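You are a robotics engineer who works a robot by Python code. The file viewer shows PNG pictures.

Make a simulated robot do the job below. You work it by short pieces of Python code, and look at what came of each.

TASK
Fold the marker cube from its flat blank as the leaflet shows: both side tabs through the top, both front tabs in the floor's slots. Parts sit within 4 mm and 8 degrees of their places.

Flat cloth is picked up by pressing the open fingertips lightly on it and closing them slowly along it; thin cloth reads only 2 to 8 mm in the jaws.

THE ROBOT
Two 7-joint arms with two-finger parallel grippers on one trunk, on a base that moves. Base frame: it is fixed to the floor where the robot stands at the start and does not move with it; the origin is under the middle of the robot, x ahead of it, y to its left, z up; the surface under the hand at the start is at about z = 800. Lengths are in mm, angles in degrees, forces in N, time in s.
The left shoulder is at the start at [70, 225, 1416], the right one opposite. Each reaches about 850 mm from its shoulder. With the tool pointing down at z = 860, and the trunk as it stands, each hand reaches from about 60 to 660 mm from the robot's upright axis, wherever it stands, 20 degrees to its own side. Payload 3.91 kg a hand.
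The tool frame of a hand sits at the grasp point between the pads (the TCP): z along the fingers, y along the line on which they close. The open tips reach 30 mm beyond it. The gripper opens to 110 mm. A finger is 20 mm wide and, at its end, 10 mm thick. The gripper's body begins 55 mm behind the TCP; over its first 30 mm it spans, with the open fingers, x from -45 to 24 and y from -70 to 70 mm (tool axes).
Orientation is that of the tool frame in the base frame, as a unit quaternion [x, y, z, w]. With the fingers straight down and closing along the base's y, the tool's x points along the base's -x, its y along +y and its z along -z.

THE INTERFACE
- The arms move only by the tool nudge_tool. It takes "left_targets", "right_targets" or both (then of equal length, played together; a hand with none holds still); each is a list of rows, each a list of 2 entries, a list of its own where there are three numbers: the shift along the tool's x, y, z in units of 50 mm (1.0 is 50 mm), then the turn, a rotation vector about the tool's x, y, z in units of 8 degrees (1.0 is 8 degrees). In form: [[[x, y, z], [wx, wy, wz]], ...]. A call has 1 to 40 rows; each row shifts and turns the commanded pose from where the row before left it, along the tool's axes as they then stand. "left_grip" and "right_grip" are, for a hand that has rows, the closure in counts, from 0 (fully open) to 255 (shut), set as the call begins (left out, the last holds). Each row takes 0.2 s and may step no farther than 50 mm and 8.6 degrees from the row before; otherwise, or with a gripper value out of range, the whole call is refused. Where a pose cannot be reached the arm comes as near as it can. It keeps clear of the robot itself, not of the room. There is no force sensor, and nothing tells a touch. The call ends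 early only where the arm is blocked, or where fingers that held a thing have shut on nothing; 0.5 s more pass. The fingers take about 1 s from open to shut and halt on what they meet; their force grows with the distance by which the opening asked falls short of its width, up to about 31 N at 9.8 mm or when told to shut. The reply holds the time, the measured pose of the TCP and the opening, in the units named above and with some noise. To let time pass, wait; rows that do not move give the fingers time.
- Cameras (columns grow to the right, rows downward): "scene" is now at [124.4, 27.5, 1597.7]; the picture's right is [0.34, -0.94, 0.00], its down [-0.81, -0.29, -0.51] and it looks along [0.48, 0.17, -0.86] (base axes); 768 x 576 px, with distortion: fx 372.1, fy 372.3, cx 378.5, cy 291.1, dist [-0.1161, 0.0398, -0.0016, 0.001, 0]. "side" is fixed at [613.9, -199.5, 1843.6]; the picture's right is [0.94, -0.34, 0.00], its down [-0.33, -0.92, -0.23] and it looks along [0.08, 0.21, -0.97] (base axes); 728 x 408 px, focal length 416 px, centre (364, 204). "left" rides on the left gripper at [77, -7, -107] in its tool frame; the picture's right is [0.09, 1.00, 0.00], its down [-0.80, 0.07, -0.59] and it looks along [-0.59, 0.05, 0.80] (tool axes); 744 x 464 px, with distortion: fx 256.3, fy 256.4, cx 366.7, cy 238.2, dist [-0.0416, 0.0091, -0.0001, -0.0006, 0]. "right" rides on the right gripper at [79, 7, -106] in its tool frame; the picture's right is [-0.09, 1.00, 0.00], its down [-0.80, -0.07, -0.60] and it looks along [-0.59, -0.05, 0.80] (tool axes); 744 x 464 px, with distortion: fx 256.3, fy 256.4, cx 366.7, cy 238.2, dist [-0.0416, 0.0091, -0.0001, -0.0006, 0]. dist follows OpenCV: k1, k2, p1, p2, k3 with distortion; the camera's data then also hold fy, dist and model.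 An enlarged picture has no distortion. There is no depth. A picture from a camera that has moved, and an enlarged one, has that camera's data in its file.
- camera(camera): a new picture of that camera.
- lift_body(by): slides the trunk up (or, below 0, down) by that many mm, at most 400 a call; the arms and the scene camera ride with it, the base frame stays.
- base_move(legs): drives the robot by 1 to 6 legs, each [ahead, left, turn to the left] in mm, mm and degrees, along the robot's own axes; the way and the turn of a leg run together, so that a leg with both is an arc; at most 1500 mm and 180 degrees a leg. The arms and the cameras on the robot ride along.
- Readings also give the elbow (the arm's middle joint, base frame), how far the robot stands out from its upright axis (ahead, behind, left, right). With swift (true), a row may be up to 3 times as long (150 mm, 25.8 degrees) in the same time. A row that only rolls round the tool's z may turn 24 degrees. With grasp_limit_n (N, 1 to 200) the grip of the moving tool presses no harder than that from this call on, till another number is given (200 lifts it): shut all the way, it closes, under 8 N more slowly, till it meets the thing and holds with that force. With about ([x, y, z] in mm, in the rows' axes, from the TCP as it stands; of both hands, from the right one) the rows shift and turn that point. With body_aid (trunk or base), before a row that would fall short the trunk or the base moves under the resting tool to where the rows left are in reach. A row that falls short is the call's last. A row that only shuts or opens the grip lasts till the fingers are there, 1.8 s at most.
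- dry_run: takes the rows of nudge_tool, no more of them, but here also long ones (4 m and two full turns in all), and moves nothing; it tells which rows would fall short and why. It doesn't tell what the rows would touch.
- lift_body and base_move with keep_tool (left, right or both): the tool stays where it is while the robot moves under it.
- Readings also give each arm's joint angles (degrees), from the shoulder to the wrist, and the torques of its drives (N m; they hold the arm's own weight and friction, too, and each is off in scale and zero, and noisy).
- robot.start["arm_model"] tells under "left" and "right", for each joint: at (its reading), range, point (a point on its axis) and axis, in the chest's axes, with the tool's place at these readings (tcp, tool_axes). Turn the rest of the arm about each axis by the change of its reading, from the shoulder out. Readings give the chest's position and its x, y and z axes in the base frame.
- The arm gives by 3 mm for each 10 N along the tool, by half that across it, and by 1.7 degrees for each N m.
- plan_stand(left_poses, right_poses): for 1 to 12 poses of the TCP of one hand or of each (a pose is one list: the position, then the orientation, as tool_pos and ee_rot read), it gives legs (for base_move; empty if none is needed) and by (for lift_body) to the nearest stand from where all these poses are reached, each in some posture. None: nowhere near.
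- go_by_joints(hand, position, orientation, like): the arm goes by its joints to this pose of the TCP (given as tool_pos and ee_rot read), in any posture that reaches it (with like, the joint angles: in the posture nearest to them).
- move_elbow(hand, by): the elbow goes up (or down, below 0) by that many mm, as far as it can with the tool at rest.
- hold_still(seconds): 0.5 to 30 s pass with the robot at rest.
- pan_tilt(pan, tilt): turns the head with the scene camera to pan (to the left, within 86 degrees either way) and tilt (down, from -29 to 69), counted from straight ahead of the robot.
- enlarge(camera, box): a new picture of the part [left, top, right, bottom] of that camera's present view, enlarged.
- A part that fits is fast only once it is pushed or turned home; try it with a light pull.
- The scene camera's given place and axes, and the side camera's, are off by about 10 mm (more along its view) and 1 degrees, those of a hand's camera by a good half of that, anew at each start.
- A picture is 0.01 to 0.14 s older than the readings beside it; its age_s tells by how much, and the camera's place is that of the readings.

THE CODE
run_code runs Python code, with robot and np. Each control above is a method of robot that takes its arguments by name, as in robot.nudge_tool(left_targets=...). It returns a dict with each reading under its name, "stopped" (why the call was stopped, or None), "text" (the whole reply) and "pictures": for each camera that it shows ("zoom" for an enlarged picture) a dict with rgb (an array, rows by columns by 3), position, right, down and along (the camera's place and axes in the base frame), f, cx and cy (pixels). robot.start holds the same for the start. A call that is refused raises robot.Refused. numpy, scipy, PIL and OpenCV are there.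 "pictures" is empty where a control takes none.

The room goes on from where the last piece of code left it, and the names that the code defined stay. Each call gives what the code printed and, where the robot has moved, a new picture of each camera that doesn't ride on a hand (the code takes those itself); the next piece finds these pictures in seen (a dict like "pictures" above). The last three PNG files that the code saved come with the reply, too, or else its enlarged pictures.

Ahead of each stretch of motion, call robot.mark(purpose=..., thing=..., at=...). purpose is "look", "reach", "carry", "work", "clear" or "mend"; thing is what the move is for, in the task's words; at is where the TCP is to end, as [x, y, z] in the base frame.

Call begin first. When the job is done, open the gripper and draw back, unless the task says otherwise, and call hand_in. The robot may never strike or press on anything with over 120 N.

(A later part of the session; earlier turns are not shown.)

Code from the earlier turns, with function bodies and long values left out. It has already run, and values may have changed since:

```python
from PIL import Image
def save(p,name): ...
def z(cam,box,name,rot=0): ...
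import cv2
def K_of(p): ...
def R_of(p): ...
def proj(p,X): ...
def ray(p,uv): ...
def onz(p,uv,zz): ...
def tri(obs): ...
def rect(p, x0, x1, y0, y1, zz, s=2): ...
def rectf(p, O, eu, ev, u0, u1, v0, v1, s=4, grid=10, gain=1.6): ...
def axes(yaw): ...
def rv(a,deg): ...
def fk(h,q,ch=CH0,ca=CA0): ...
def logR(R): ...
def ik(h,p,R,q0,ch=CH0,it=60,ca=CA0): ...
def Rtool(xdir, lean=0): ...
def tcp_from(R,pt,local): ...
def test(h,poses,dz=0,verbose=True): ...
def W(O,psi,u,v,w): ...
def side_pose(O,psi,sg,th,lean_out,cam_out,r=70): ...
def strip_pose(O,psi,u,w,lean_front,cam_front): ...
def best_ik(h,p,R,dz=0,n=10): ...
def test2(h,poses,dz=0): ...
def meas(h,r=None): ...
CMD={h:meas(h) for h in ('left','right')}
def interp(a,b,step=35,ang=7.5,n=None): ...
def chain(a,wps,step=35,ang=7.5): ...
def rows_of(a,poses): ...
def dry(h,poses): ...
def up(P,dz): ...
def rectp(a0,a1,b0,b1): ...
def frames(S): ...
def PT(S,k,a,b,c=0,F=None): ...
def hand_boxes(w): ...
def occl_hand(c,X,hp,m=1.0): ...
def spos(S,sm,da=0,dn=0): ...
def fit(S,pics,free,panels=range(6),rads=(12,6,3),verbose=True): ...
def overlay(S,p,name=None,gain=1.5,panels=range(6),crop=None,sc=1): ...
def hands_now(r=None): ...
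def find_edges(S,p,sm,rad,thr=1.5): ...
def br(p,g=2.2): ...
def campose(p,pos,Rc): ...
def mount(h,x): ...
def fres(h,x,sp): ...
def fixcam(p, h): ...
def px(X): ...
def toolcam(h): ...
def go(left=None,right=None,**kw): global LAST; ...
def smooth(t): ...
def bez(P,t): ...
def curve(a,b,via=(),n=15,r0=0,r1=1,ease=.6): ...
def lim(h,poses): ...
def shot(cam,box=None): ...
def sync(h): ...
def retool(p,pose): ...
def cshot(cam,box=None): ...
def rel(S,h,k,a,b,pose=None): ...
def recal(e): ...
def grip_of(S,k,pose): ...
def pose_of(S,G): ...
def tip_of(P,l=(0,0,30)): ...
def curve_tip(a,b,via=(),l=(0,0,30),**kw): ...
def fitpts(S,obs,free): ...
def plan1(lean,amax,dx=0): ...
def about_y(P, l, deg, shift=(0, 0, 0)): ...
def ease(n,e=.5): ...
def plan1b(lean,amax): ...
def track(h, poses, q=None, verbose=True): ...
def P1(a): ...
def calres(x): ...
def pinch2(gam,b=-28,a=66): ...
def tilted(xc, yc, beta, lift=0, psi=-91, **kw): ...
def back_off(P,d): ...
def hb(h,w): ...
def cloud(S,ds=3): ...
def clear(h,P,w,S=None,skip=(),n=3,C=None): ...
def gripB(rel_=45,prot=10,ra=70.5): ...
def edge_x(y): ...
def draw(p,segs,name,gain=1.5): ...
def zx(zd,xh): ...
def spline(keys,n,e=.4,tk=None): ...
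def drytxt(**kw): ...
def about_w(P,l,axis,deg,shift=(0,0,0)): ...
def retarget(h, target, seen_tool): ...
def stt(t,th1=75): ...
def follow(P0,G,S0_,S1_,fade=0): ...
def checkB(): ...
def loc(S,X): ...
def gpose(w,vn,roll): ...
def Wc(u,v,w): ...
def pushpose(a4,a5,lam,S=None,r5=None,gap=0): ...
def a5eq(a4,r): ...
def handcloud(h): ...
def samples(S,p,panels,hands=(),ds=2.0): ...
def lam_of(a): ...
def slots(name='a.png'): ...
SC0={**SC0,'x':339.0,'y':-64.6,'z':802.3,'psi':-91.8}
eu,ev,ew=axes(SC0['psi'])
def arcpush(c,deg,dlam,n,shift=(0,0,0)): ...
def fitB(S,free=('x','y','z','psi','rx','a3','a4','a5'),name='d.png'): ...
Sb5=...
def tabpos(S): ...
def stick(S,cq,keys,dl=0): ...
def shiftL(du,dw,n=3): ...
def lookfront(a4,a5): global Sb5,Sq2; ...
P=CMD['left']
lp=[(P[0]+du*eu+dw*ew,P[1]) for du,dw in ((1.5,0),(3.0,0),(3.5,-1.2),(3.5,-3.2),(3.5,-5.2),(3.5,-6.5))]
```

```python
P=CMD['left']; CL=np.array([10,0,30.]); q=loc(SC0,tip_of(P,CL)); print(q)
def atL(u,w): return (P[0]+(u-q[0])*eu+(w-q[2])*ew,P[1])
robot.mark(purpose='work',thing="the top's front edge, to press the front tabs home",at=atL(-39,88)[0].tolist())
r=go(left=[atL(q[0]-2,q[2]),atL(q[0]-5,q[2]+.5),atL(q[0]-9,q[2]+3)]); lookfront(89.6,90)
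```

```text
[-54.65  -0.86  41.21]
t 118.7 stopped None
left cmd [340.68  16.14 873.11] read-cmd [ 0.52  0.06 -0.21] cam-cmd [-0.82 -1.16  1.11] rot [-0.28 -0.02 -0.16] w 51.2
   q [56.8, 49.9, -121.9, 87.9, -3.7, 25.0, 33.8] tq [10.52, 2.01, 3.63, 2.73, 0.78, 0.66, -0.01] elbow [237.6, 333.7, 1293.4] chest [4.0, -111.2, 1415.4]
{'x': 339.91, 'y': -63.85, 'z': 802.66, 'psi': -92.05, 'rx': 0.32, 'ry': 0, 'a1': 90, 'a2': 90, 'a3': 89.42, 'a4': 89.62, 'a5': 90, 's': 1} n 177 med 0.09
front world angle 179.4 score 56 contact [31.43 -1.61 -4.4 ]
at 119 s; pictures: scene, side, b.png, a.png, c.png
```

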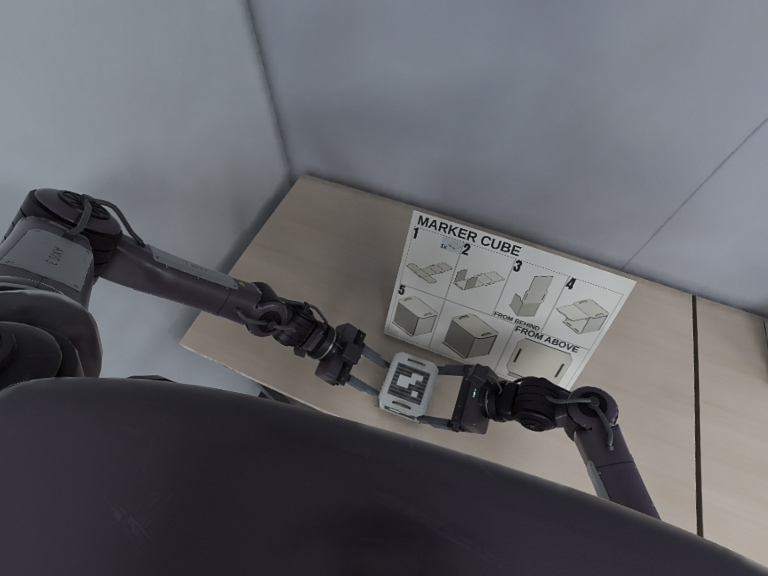

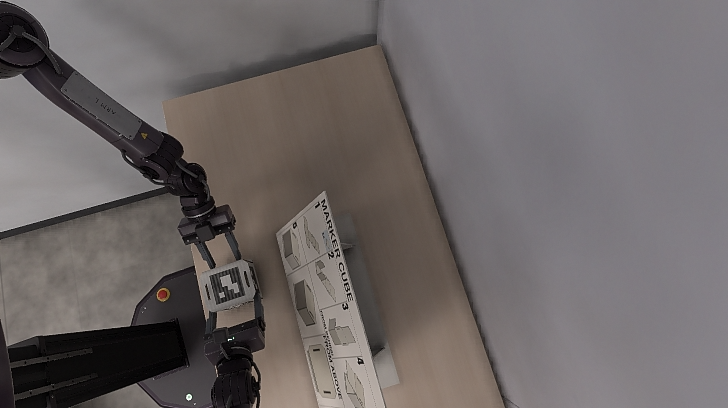

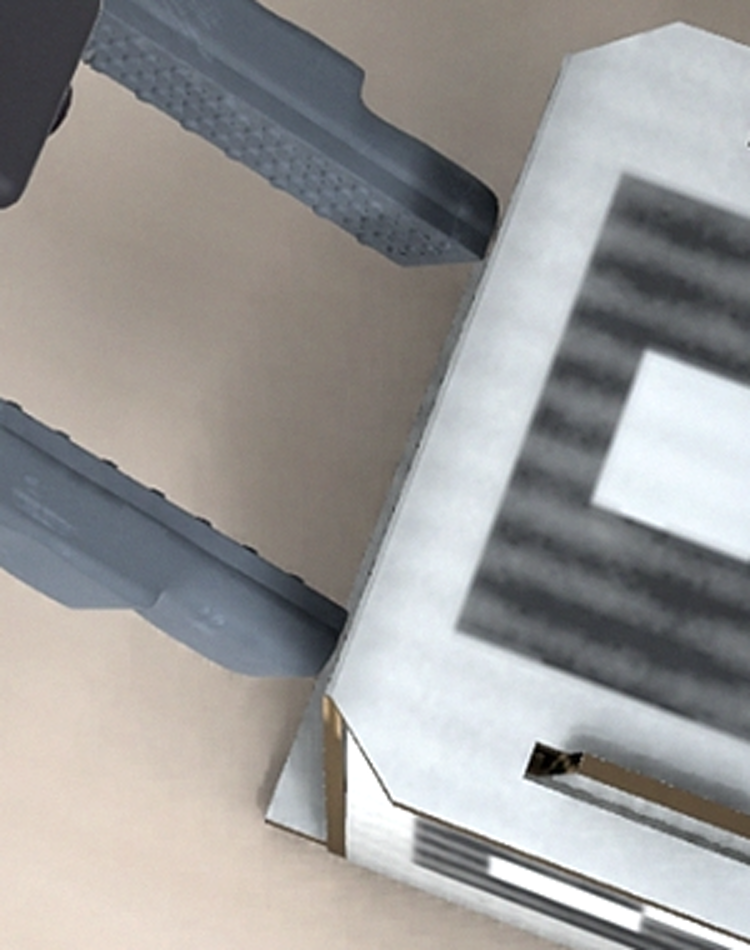

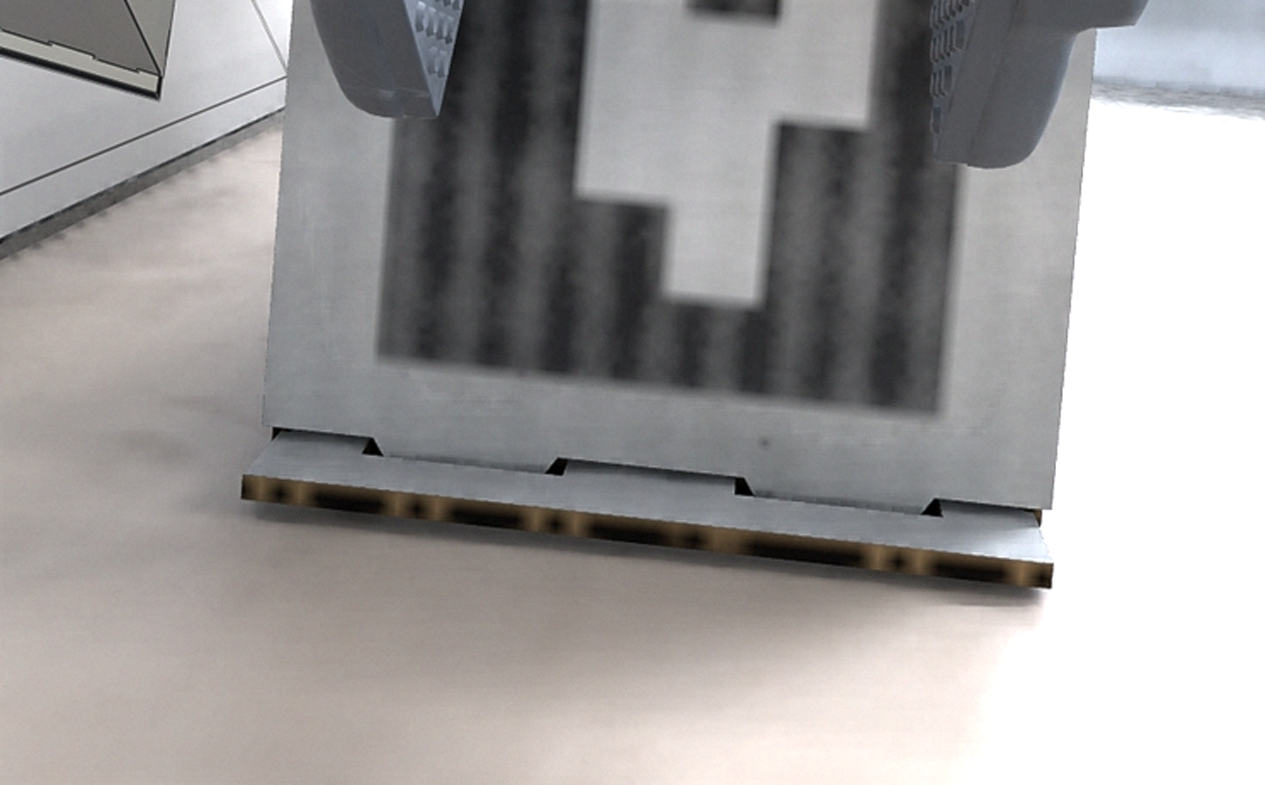

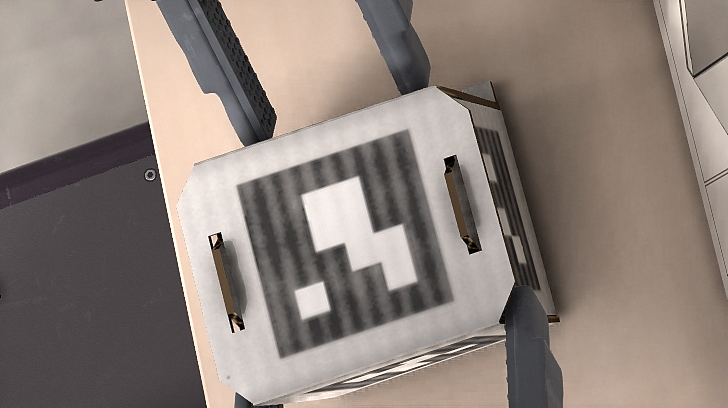

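```python
pts_=[(-67,55),(-68,72),(-66,88),(-60,100),(-50,104),(-41,101),(-39,96),(-39,92),(-39,89),(-39,87.5)]
lp=[atL(*p) for p in pts_]; Sfin={**SC0,'a4':89.5,'a5':90}
print([clear('left',Pp,51,Sfin,n=1)[0] for Pp in lp]); print(drytxt(left=lp))
r=go(left=lp)
Sb5=fitB({**Sb5,'a4':90.3},free=('x','y','z','psi','rx','a3','a4'))
pf=cshot('left'); c=proj(pf,Wc(-48,0,0))[0]; pz=cshot('left',[c[0]-100,max(0,c[1]-50),c[0]+100,max(0,c[1]-50)+125]); Image.fromarray(cv2.resize(br(pz,1.8)[::-1,::-1],None,fx=1.7,fy=1.7,interpolation=cv2.INTER_CUBIC)).save('a.png')
ps_=cshot('scene',[335,335,463,431]); Image.fromarray(br(ps_,1.7)).save('b.png')
```

```text
[(7.8, 'tip-1', 'p5'), (9.0, 'tip-1', 'p5'), (13.4, 'tip-1', 'p5'), (16.3, 'tip+1', 'p5'), (12.7, 'tip+1', 'p4'), (9.5, 'tip+1', 'p4'), (6.6, 'tip+1', 'p4'), (3.4, 'tip+1', 'p4'), (1.1, 'tip+1', 'p4'), (-0.1, 'tip+1', 'p4')]
every row is in reach
t 120.9 stopped None
left cmd [339.91  -8.5  916.4 ] read-cmd [ 0.69 -1.3   3.8 ] cam-cmd [ 0.26 -2.17  4.06] rot [-0.73 -0.09 -0.12] w 51.2
   q [61.0, 53.5, -119.7, 97.8, -8.3, 19.8, 35.0] tq [8.22, 2.12, 2.61, 1.46, 0.18, -0.17, -0.02] elbow [231.8, 344.1, 1316.8] chest [3.9, -111.4, 1415.6]
{'x': 339.72, 'y': -64.39, 'z': 802.58, 'psi': -92.27, 'rx': 0.08, 'ry': 0, 'a1': 90, 'a2': 90, 'a3': 89.78, 'a4': 89.65, 'a5': 90, 's': 1} n 173 med 0.1
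at 121 s; pictures: scene, side, d.png, a.png, b.png
```

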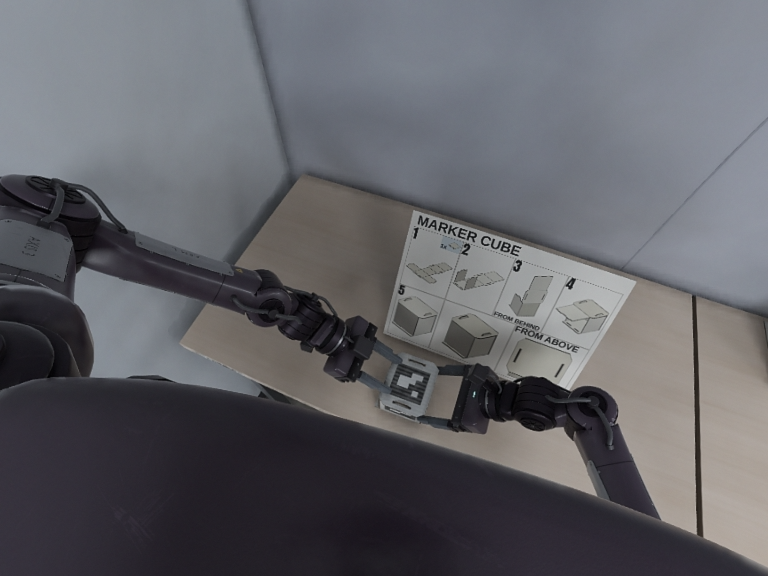

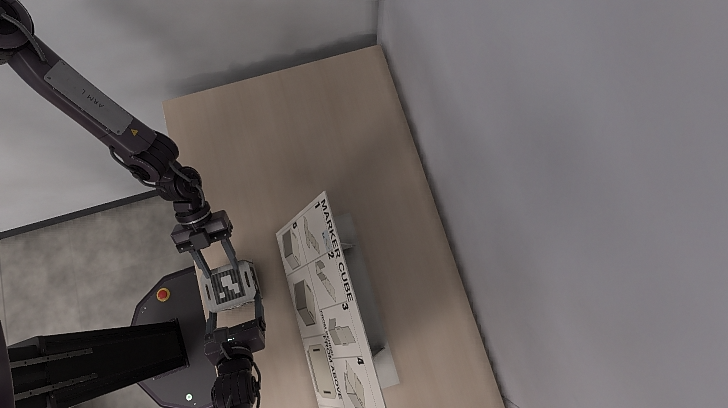

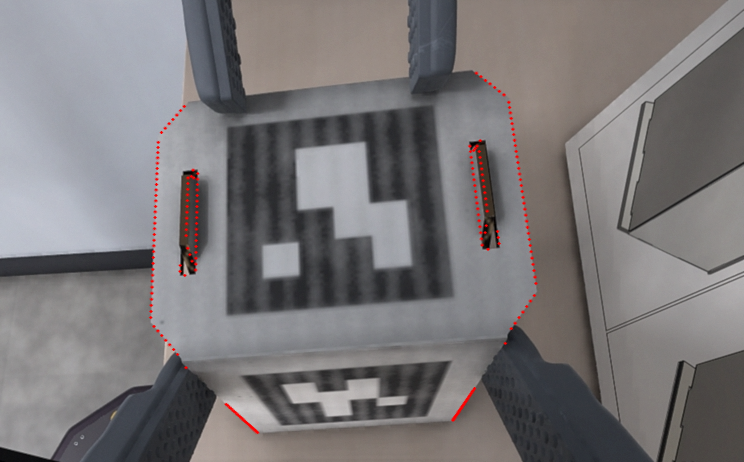

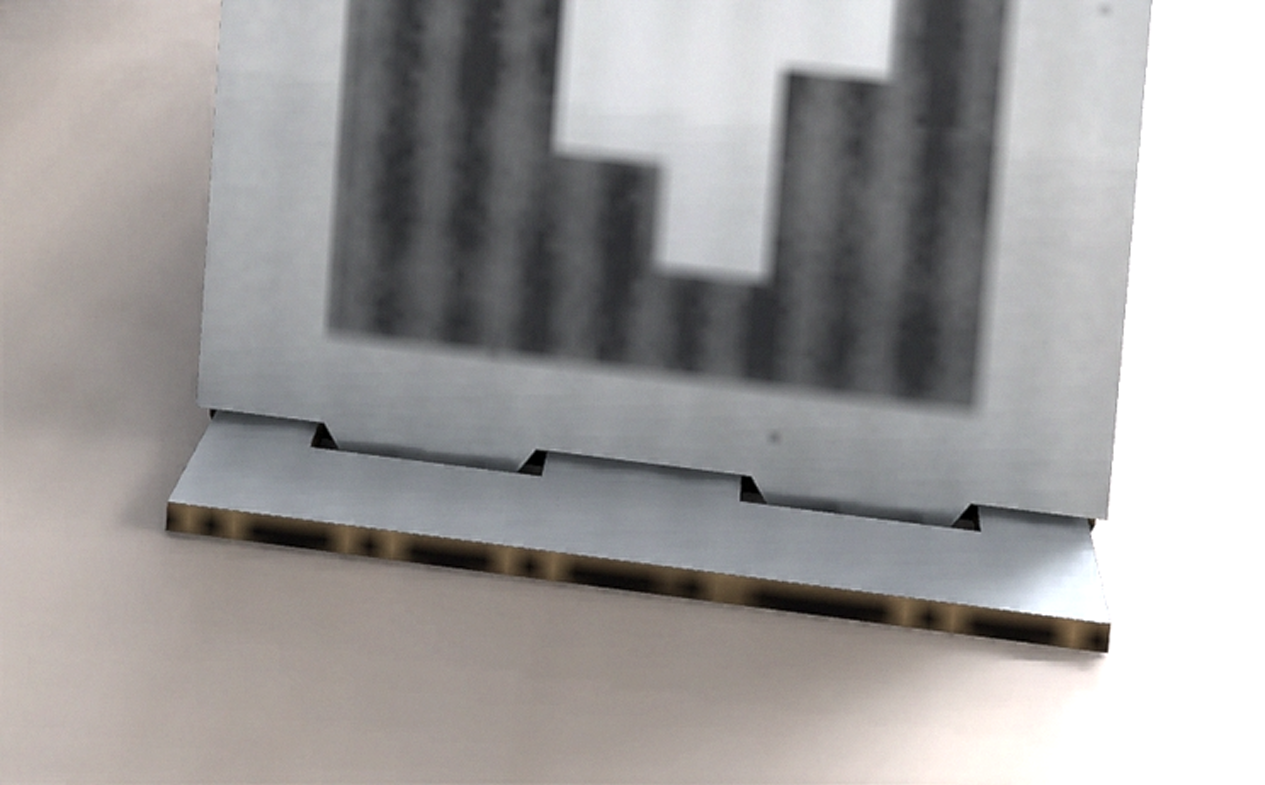

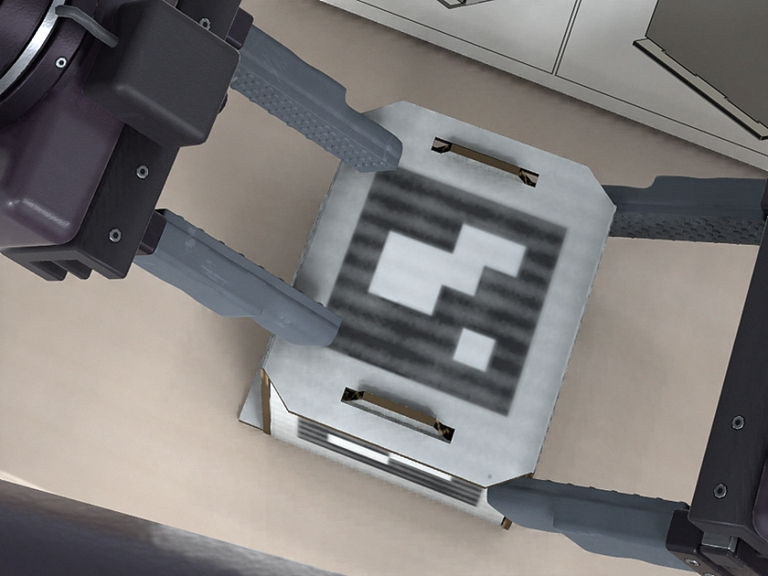

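```python
def frontgap(show=True):
    pf=cshot('left'); c=proj(pf,Wc(-48,0,0))[0]
    pz=cshot('left',[c[0]-100,max(0,c[1]-40),c[0]+100,max(0,c[1]-40)+125]); pw=cshot('left',[c[0]-150,max(0,c[1]-30),c[0]+150,max(0,c[1]-30)+187])
    S={**SC0,'a4':89.3,'a5':90}
    S,_=fit(S,[pw],['x','y','z','psi','rx'],panels=[0,5],rads=(25,12,6),verbose=False)
    S,_=fit(S,[pz,pw],['x','y','z','psi','rx','a4','a5'],panels=[0,5],rads=(6,3,2))
    print('tab tip (u,w)',tabpos(S)); overlay(S,pz,'d.png',sc=2,gain=1.8)
    ims=[]
    for v in(22,-22):
        c=proj(pf,PT(S,0,-46,v))[0]; p=cshot('left',[c[0]-62,max(0,c[1]-38),c[0]+62,max(0,c[1]-38)+77]); c2=proj(p,PT(S,0,-46,v))[0].astype(int)
        ims.append(cv2.resize(br(p,2.2)[max(0,c2[1]-100):max(0,c2[1]-100)+160,172:572][::-1,::-1],None,fx=3,fy=3,interpolation=cv2.INTER_CUBIC))
    Image.fromarray(np.vstack(ims)).save('e.png'); return S
slots(); Sf=frontgap(); print(cshot('left')['position']-Wc(-46,0,0))
Image.open('b.png').save('f.png')
```

```text
{'x': 338.2, 'y': -63.92, 'z': 797.67, 'psi': -91.78, 'rx': 0.07, 'ry': 0, 'a1': 90, 'a2': 90, 'a3': 90, 'a4': 90.09, 'a5': 90.61, 's': 1} n 339 med 0.19
tab tip (u,w) [-43.89  -1.33]
[ -4.82 150.59 117.06]
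at 121 s; pictures: d.png, e.png, f.png
```

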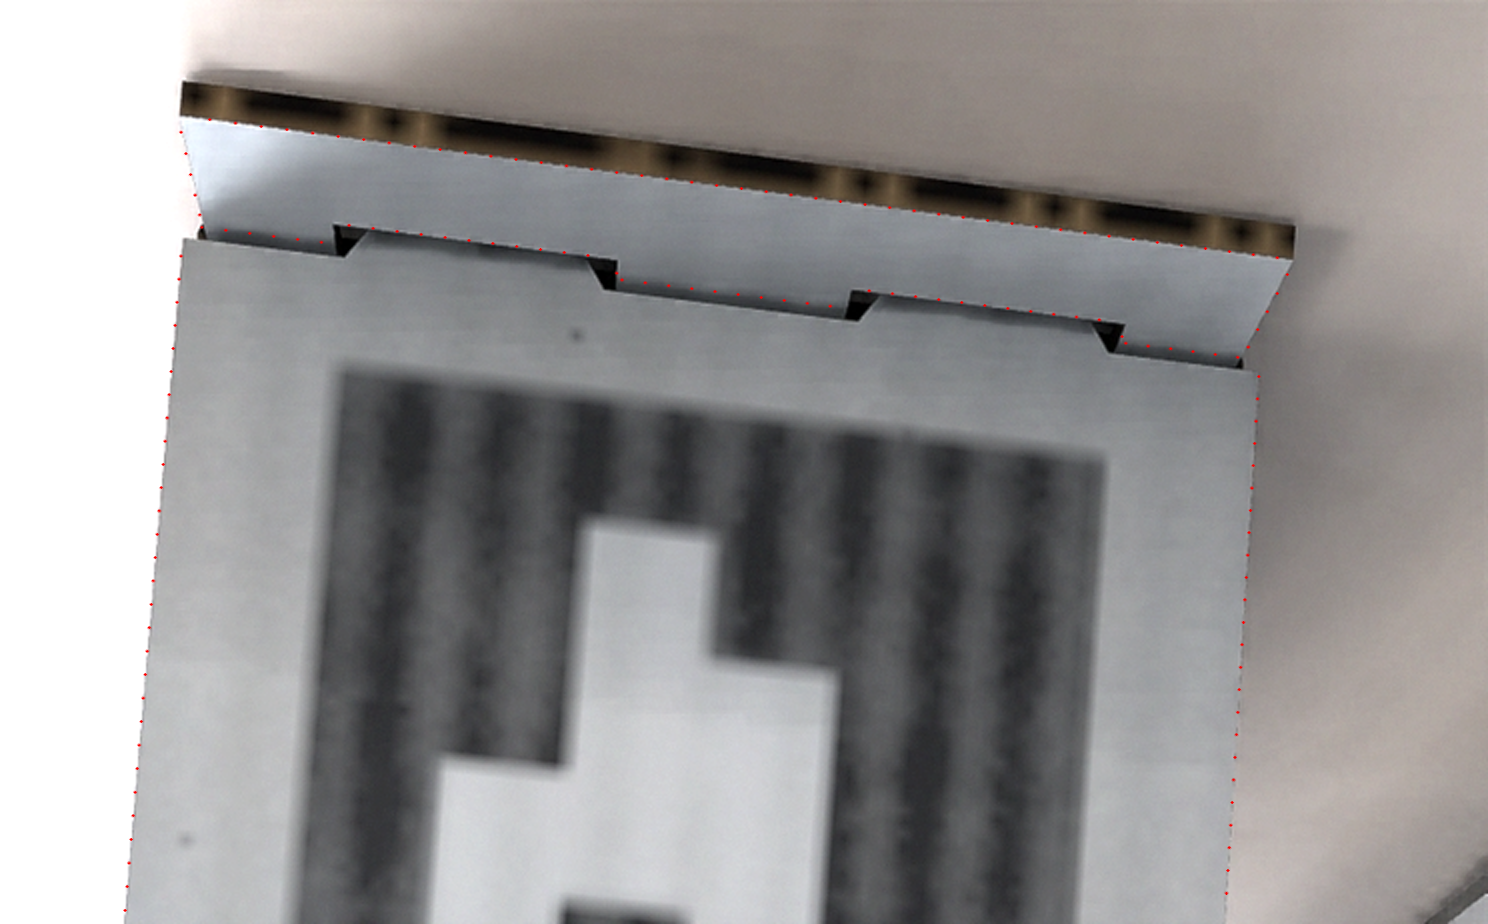

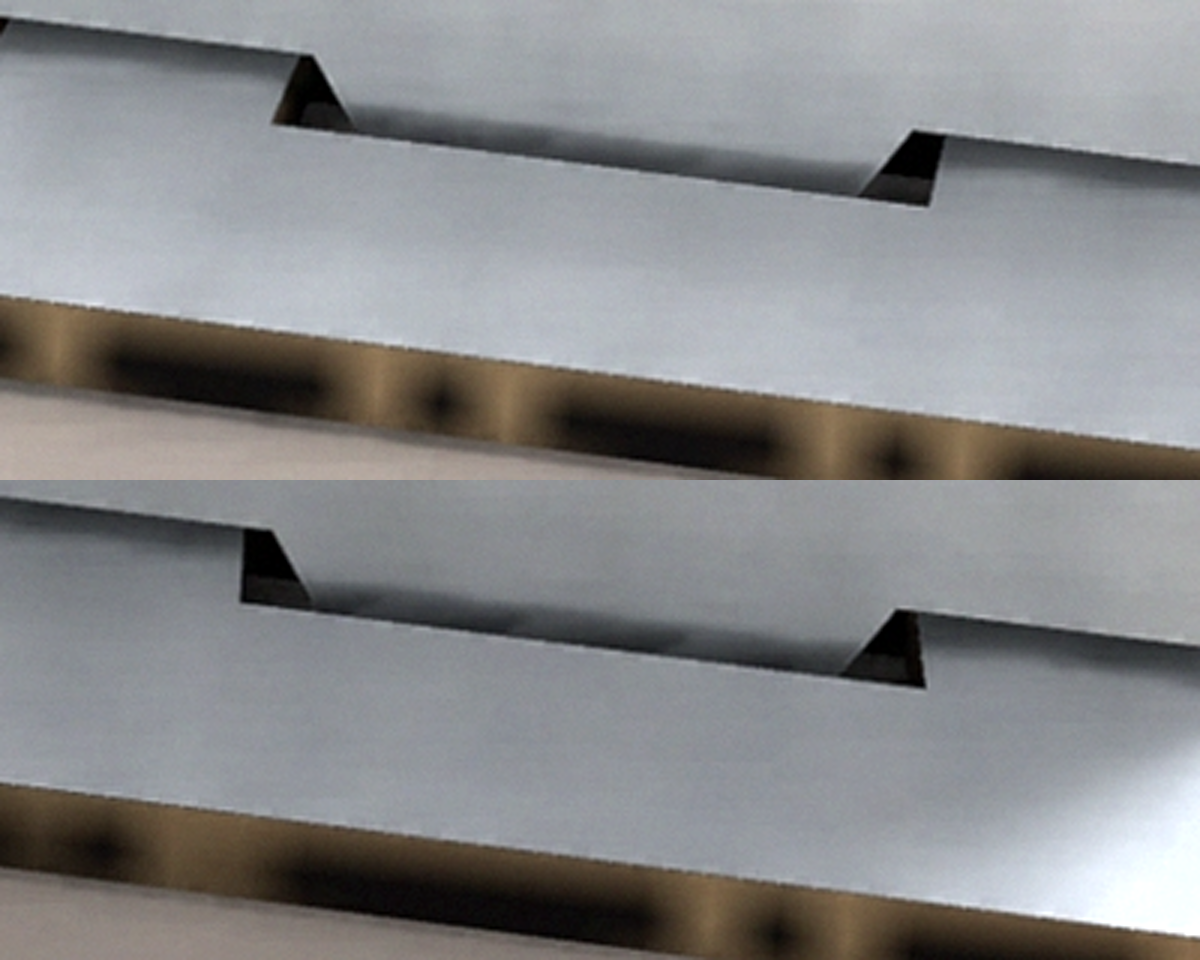

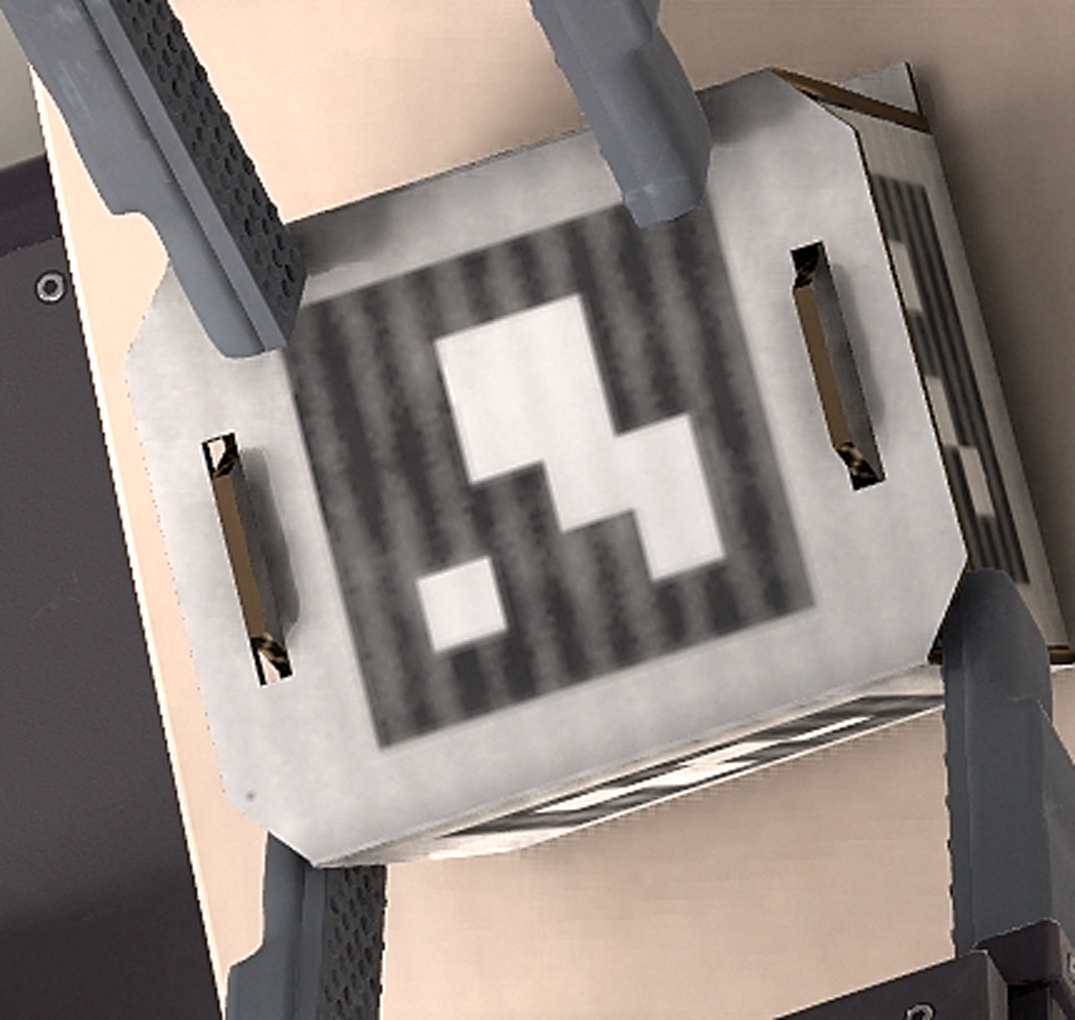

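```python
r=go(left=shiftL(0,-4,3))
Sb5=fitB({**Sb5,'a4':90},free=('x','y','z','psi','rx','a3','a4'))
Sf=frontgap(); ps_=cshot('scene',[335,335,463,431]); Image.fromarray(cv2.resize(br(ps_,1.7)[300:560,200:580],None,fx=3,fy=3,interpolation=cv2.INTER_CUBIC)).save('b.png'); print(r['right_joint torques'])
```

```text
t 121.8 stopped None
left cmd [339.91  -8.5  912.4 ] read-cmd [ 1.29 -2.    6.5 ] cam-cmd [ 2.35 -3.32  8.41] rot [-1.36 -0.13 -0.21] w 51.2
   q [60.6, 53.1, -119.5, 97.0, -8.0, 20.7, 35.1] tq [5.77, 2.79, 0.55, -0.6, -0.81, -1.37, -0.08] elbow [236.7, 344.0, 1314.0] chest [3.9, -110.8, 1416.5]
{'x': 339.28, 'y': -64.6, 'z': 802.51, 'psi': -92.18, 'rx': -0.16, 'ry': 0, 'a1': 90, 'a2': 90, 'a3': 89.93, 'a4': 89.7, 'a5': 90, 's': 1} n 174 med 0.1
{'x': 336.61, 'y': -61.77, 'z': 803.97, 'psi': -91.88, 'rx': -0.09, 'ry': 0, 'a1': 90, 'a2': 90, 'a3': 90, 'a4': 90.15, 'a5': 90.74, 's': 1} n 195 med 0.11
tab tip (u,w) [-43.57  -1.43]
[8.96, -0.56, 2.74, 6.02, -0.58, 0.73, -0.24]
at 122 s; pictures: scene, side, d.png, e.png, b.png
```

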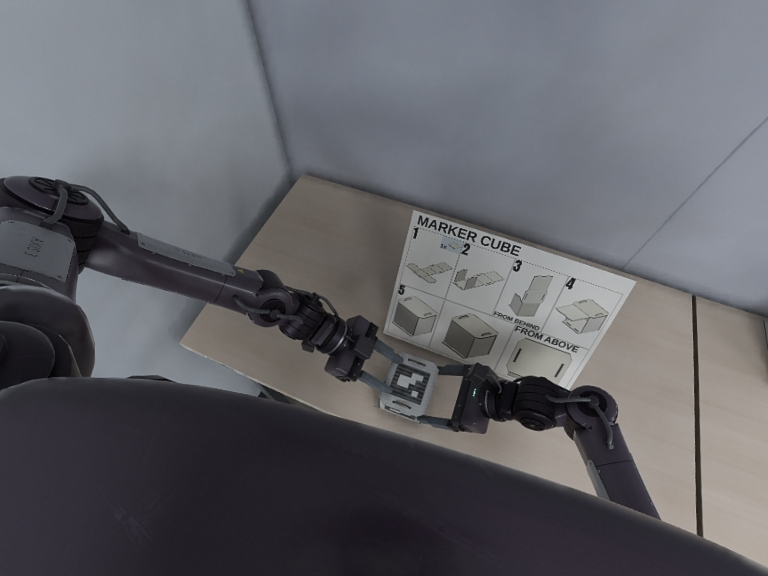

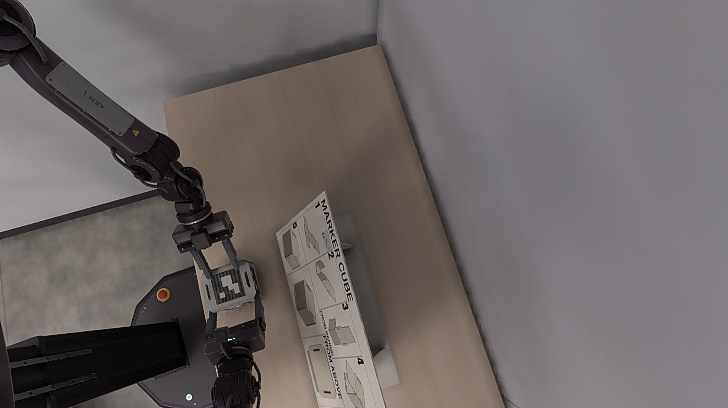

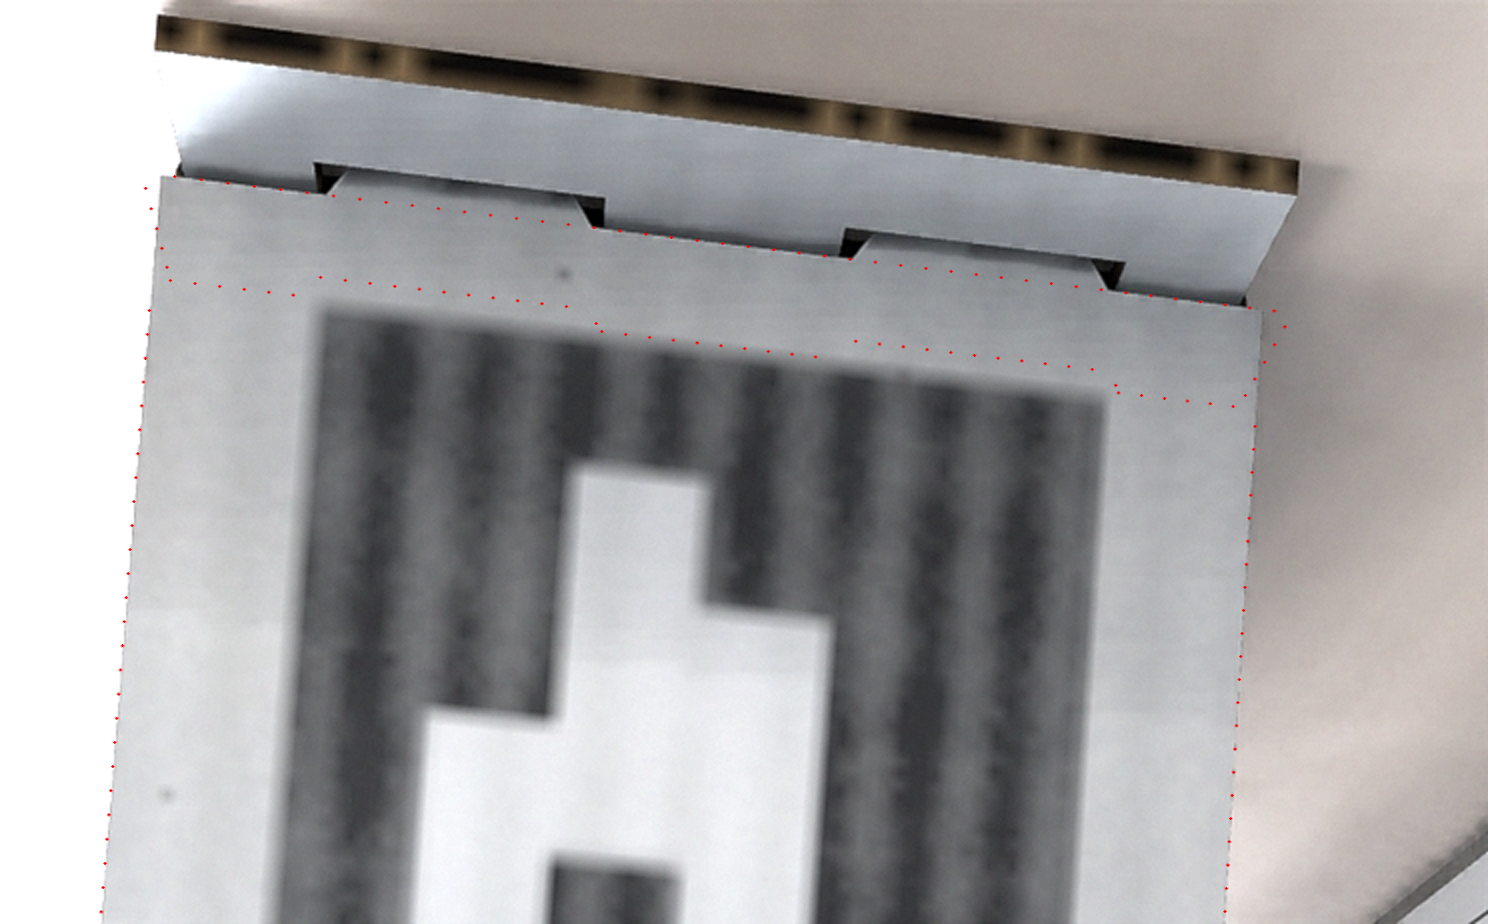

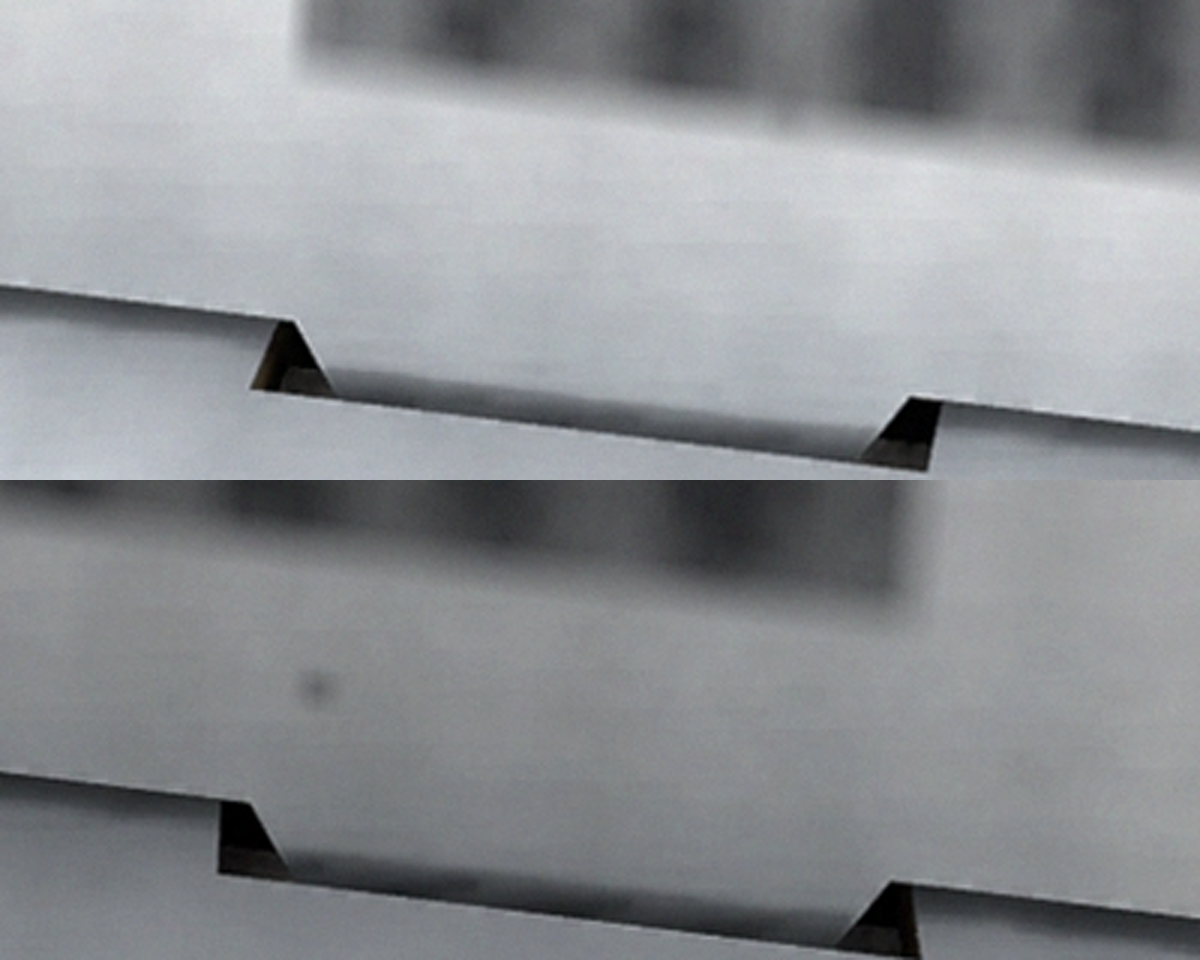

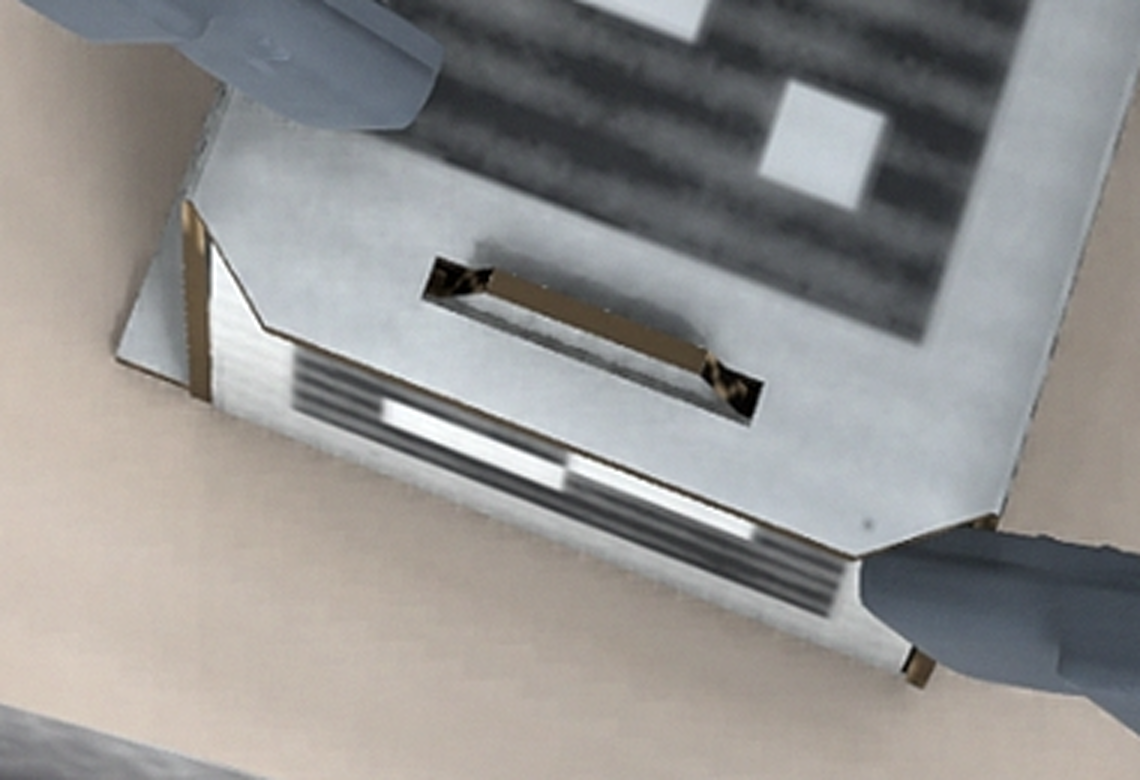

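```python
r=go(left=shiftL(0,2.5,4),right=[CMD['right']]*4,right_grip=0)
Sb5=fitB({**Sb5,'a4':90},free=('x','y','z','psi','rx','a3','a4'))
def lipview(name='e.png'):
    pf=shot('left'); ims=[]
    for v in(22,-22):
        c=proj(pf,Wc(-46,v,1.5))[0]; y0=max(0,c[1]-38); p=shot('left',[c[0]-62,y0,c[0]+62,y0+77]); c2=proj(p,Wc(-46,v,1.5))[0].astype(int); y1=max(0,c2[1]-90)
        ims.append(cv2.resize(br(p,2.2)[y1:y1+160,172:572][::-1,::-1],None,fx=3,fy=3,interpolation=cv2.INTER_CUBIC))
    Image.fromarray(np.vstack(ims)).save(name)
slots(); Image.open('a.png').save('f.png'); lipview(); Image.open('c.png').save('g.png')
```

```text
t 124.1 stopped None
left cmd [339.91  -8.5  914.9 ] read-cmd [ 1.89 -2.    3.8 ] cam-cmd [ 1.81 -1.18  4.91] rot [-0.88 -0.12 -0.23] w 51.2
   q [60.7, 53.3, -119.5, 97.4, -8.3, 20.2, 35.1] tq [8.23, 2.94, 1.73, 1.36, -0.17, -0.53, -0.09] elbow [233.4, 345.6, 1312.6] chest [4.1, -110.7, 1416.4]
right cmd [ 337.2  -127.22  888.49] read-cmd [-0.5  -1.38  0.61] cam-cmd [-0.6   1.05  0.12] rot [-0.01 -0.23  0.01] w 109.8
   q [-4.2, 19.1, -21.5, 86.4, -62.9, -19.9, 172.5] tq [7.84, 0.41, 3.52, 5.47, -0.15, 0.65, 0.06] elbow [70.3, -428.3, 1131.1] chest [4.1, -110.7, 1416.4]
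{'x': 340.06, 'y': -63.44, 'z': 801.57, 'psi': -92.07, 'rx': -0.15, 'ry': 0, 'a1': 90, 'a2': 90, 'a3': 90.02, 'a4': 89.82, 'a5': 90, 's': 1} n 206 med 0.11
at 124 s; pictures: scene, side, f.png, e.png, g.png
```

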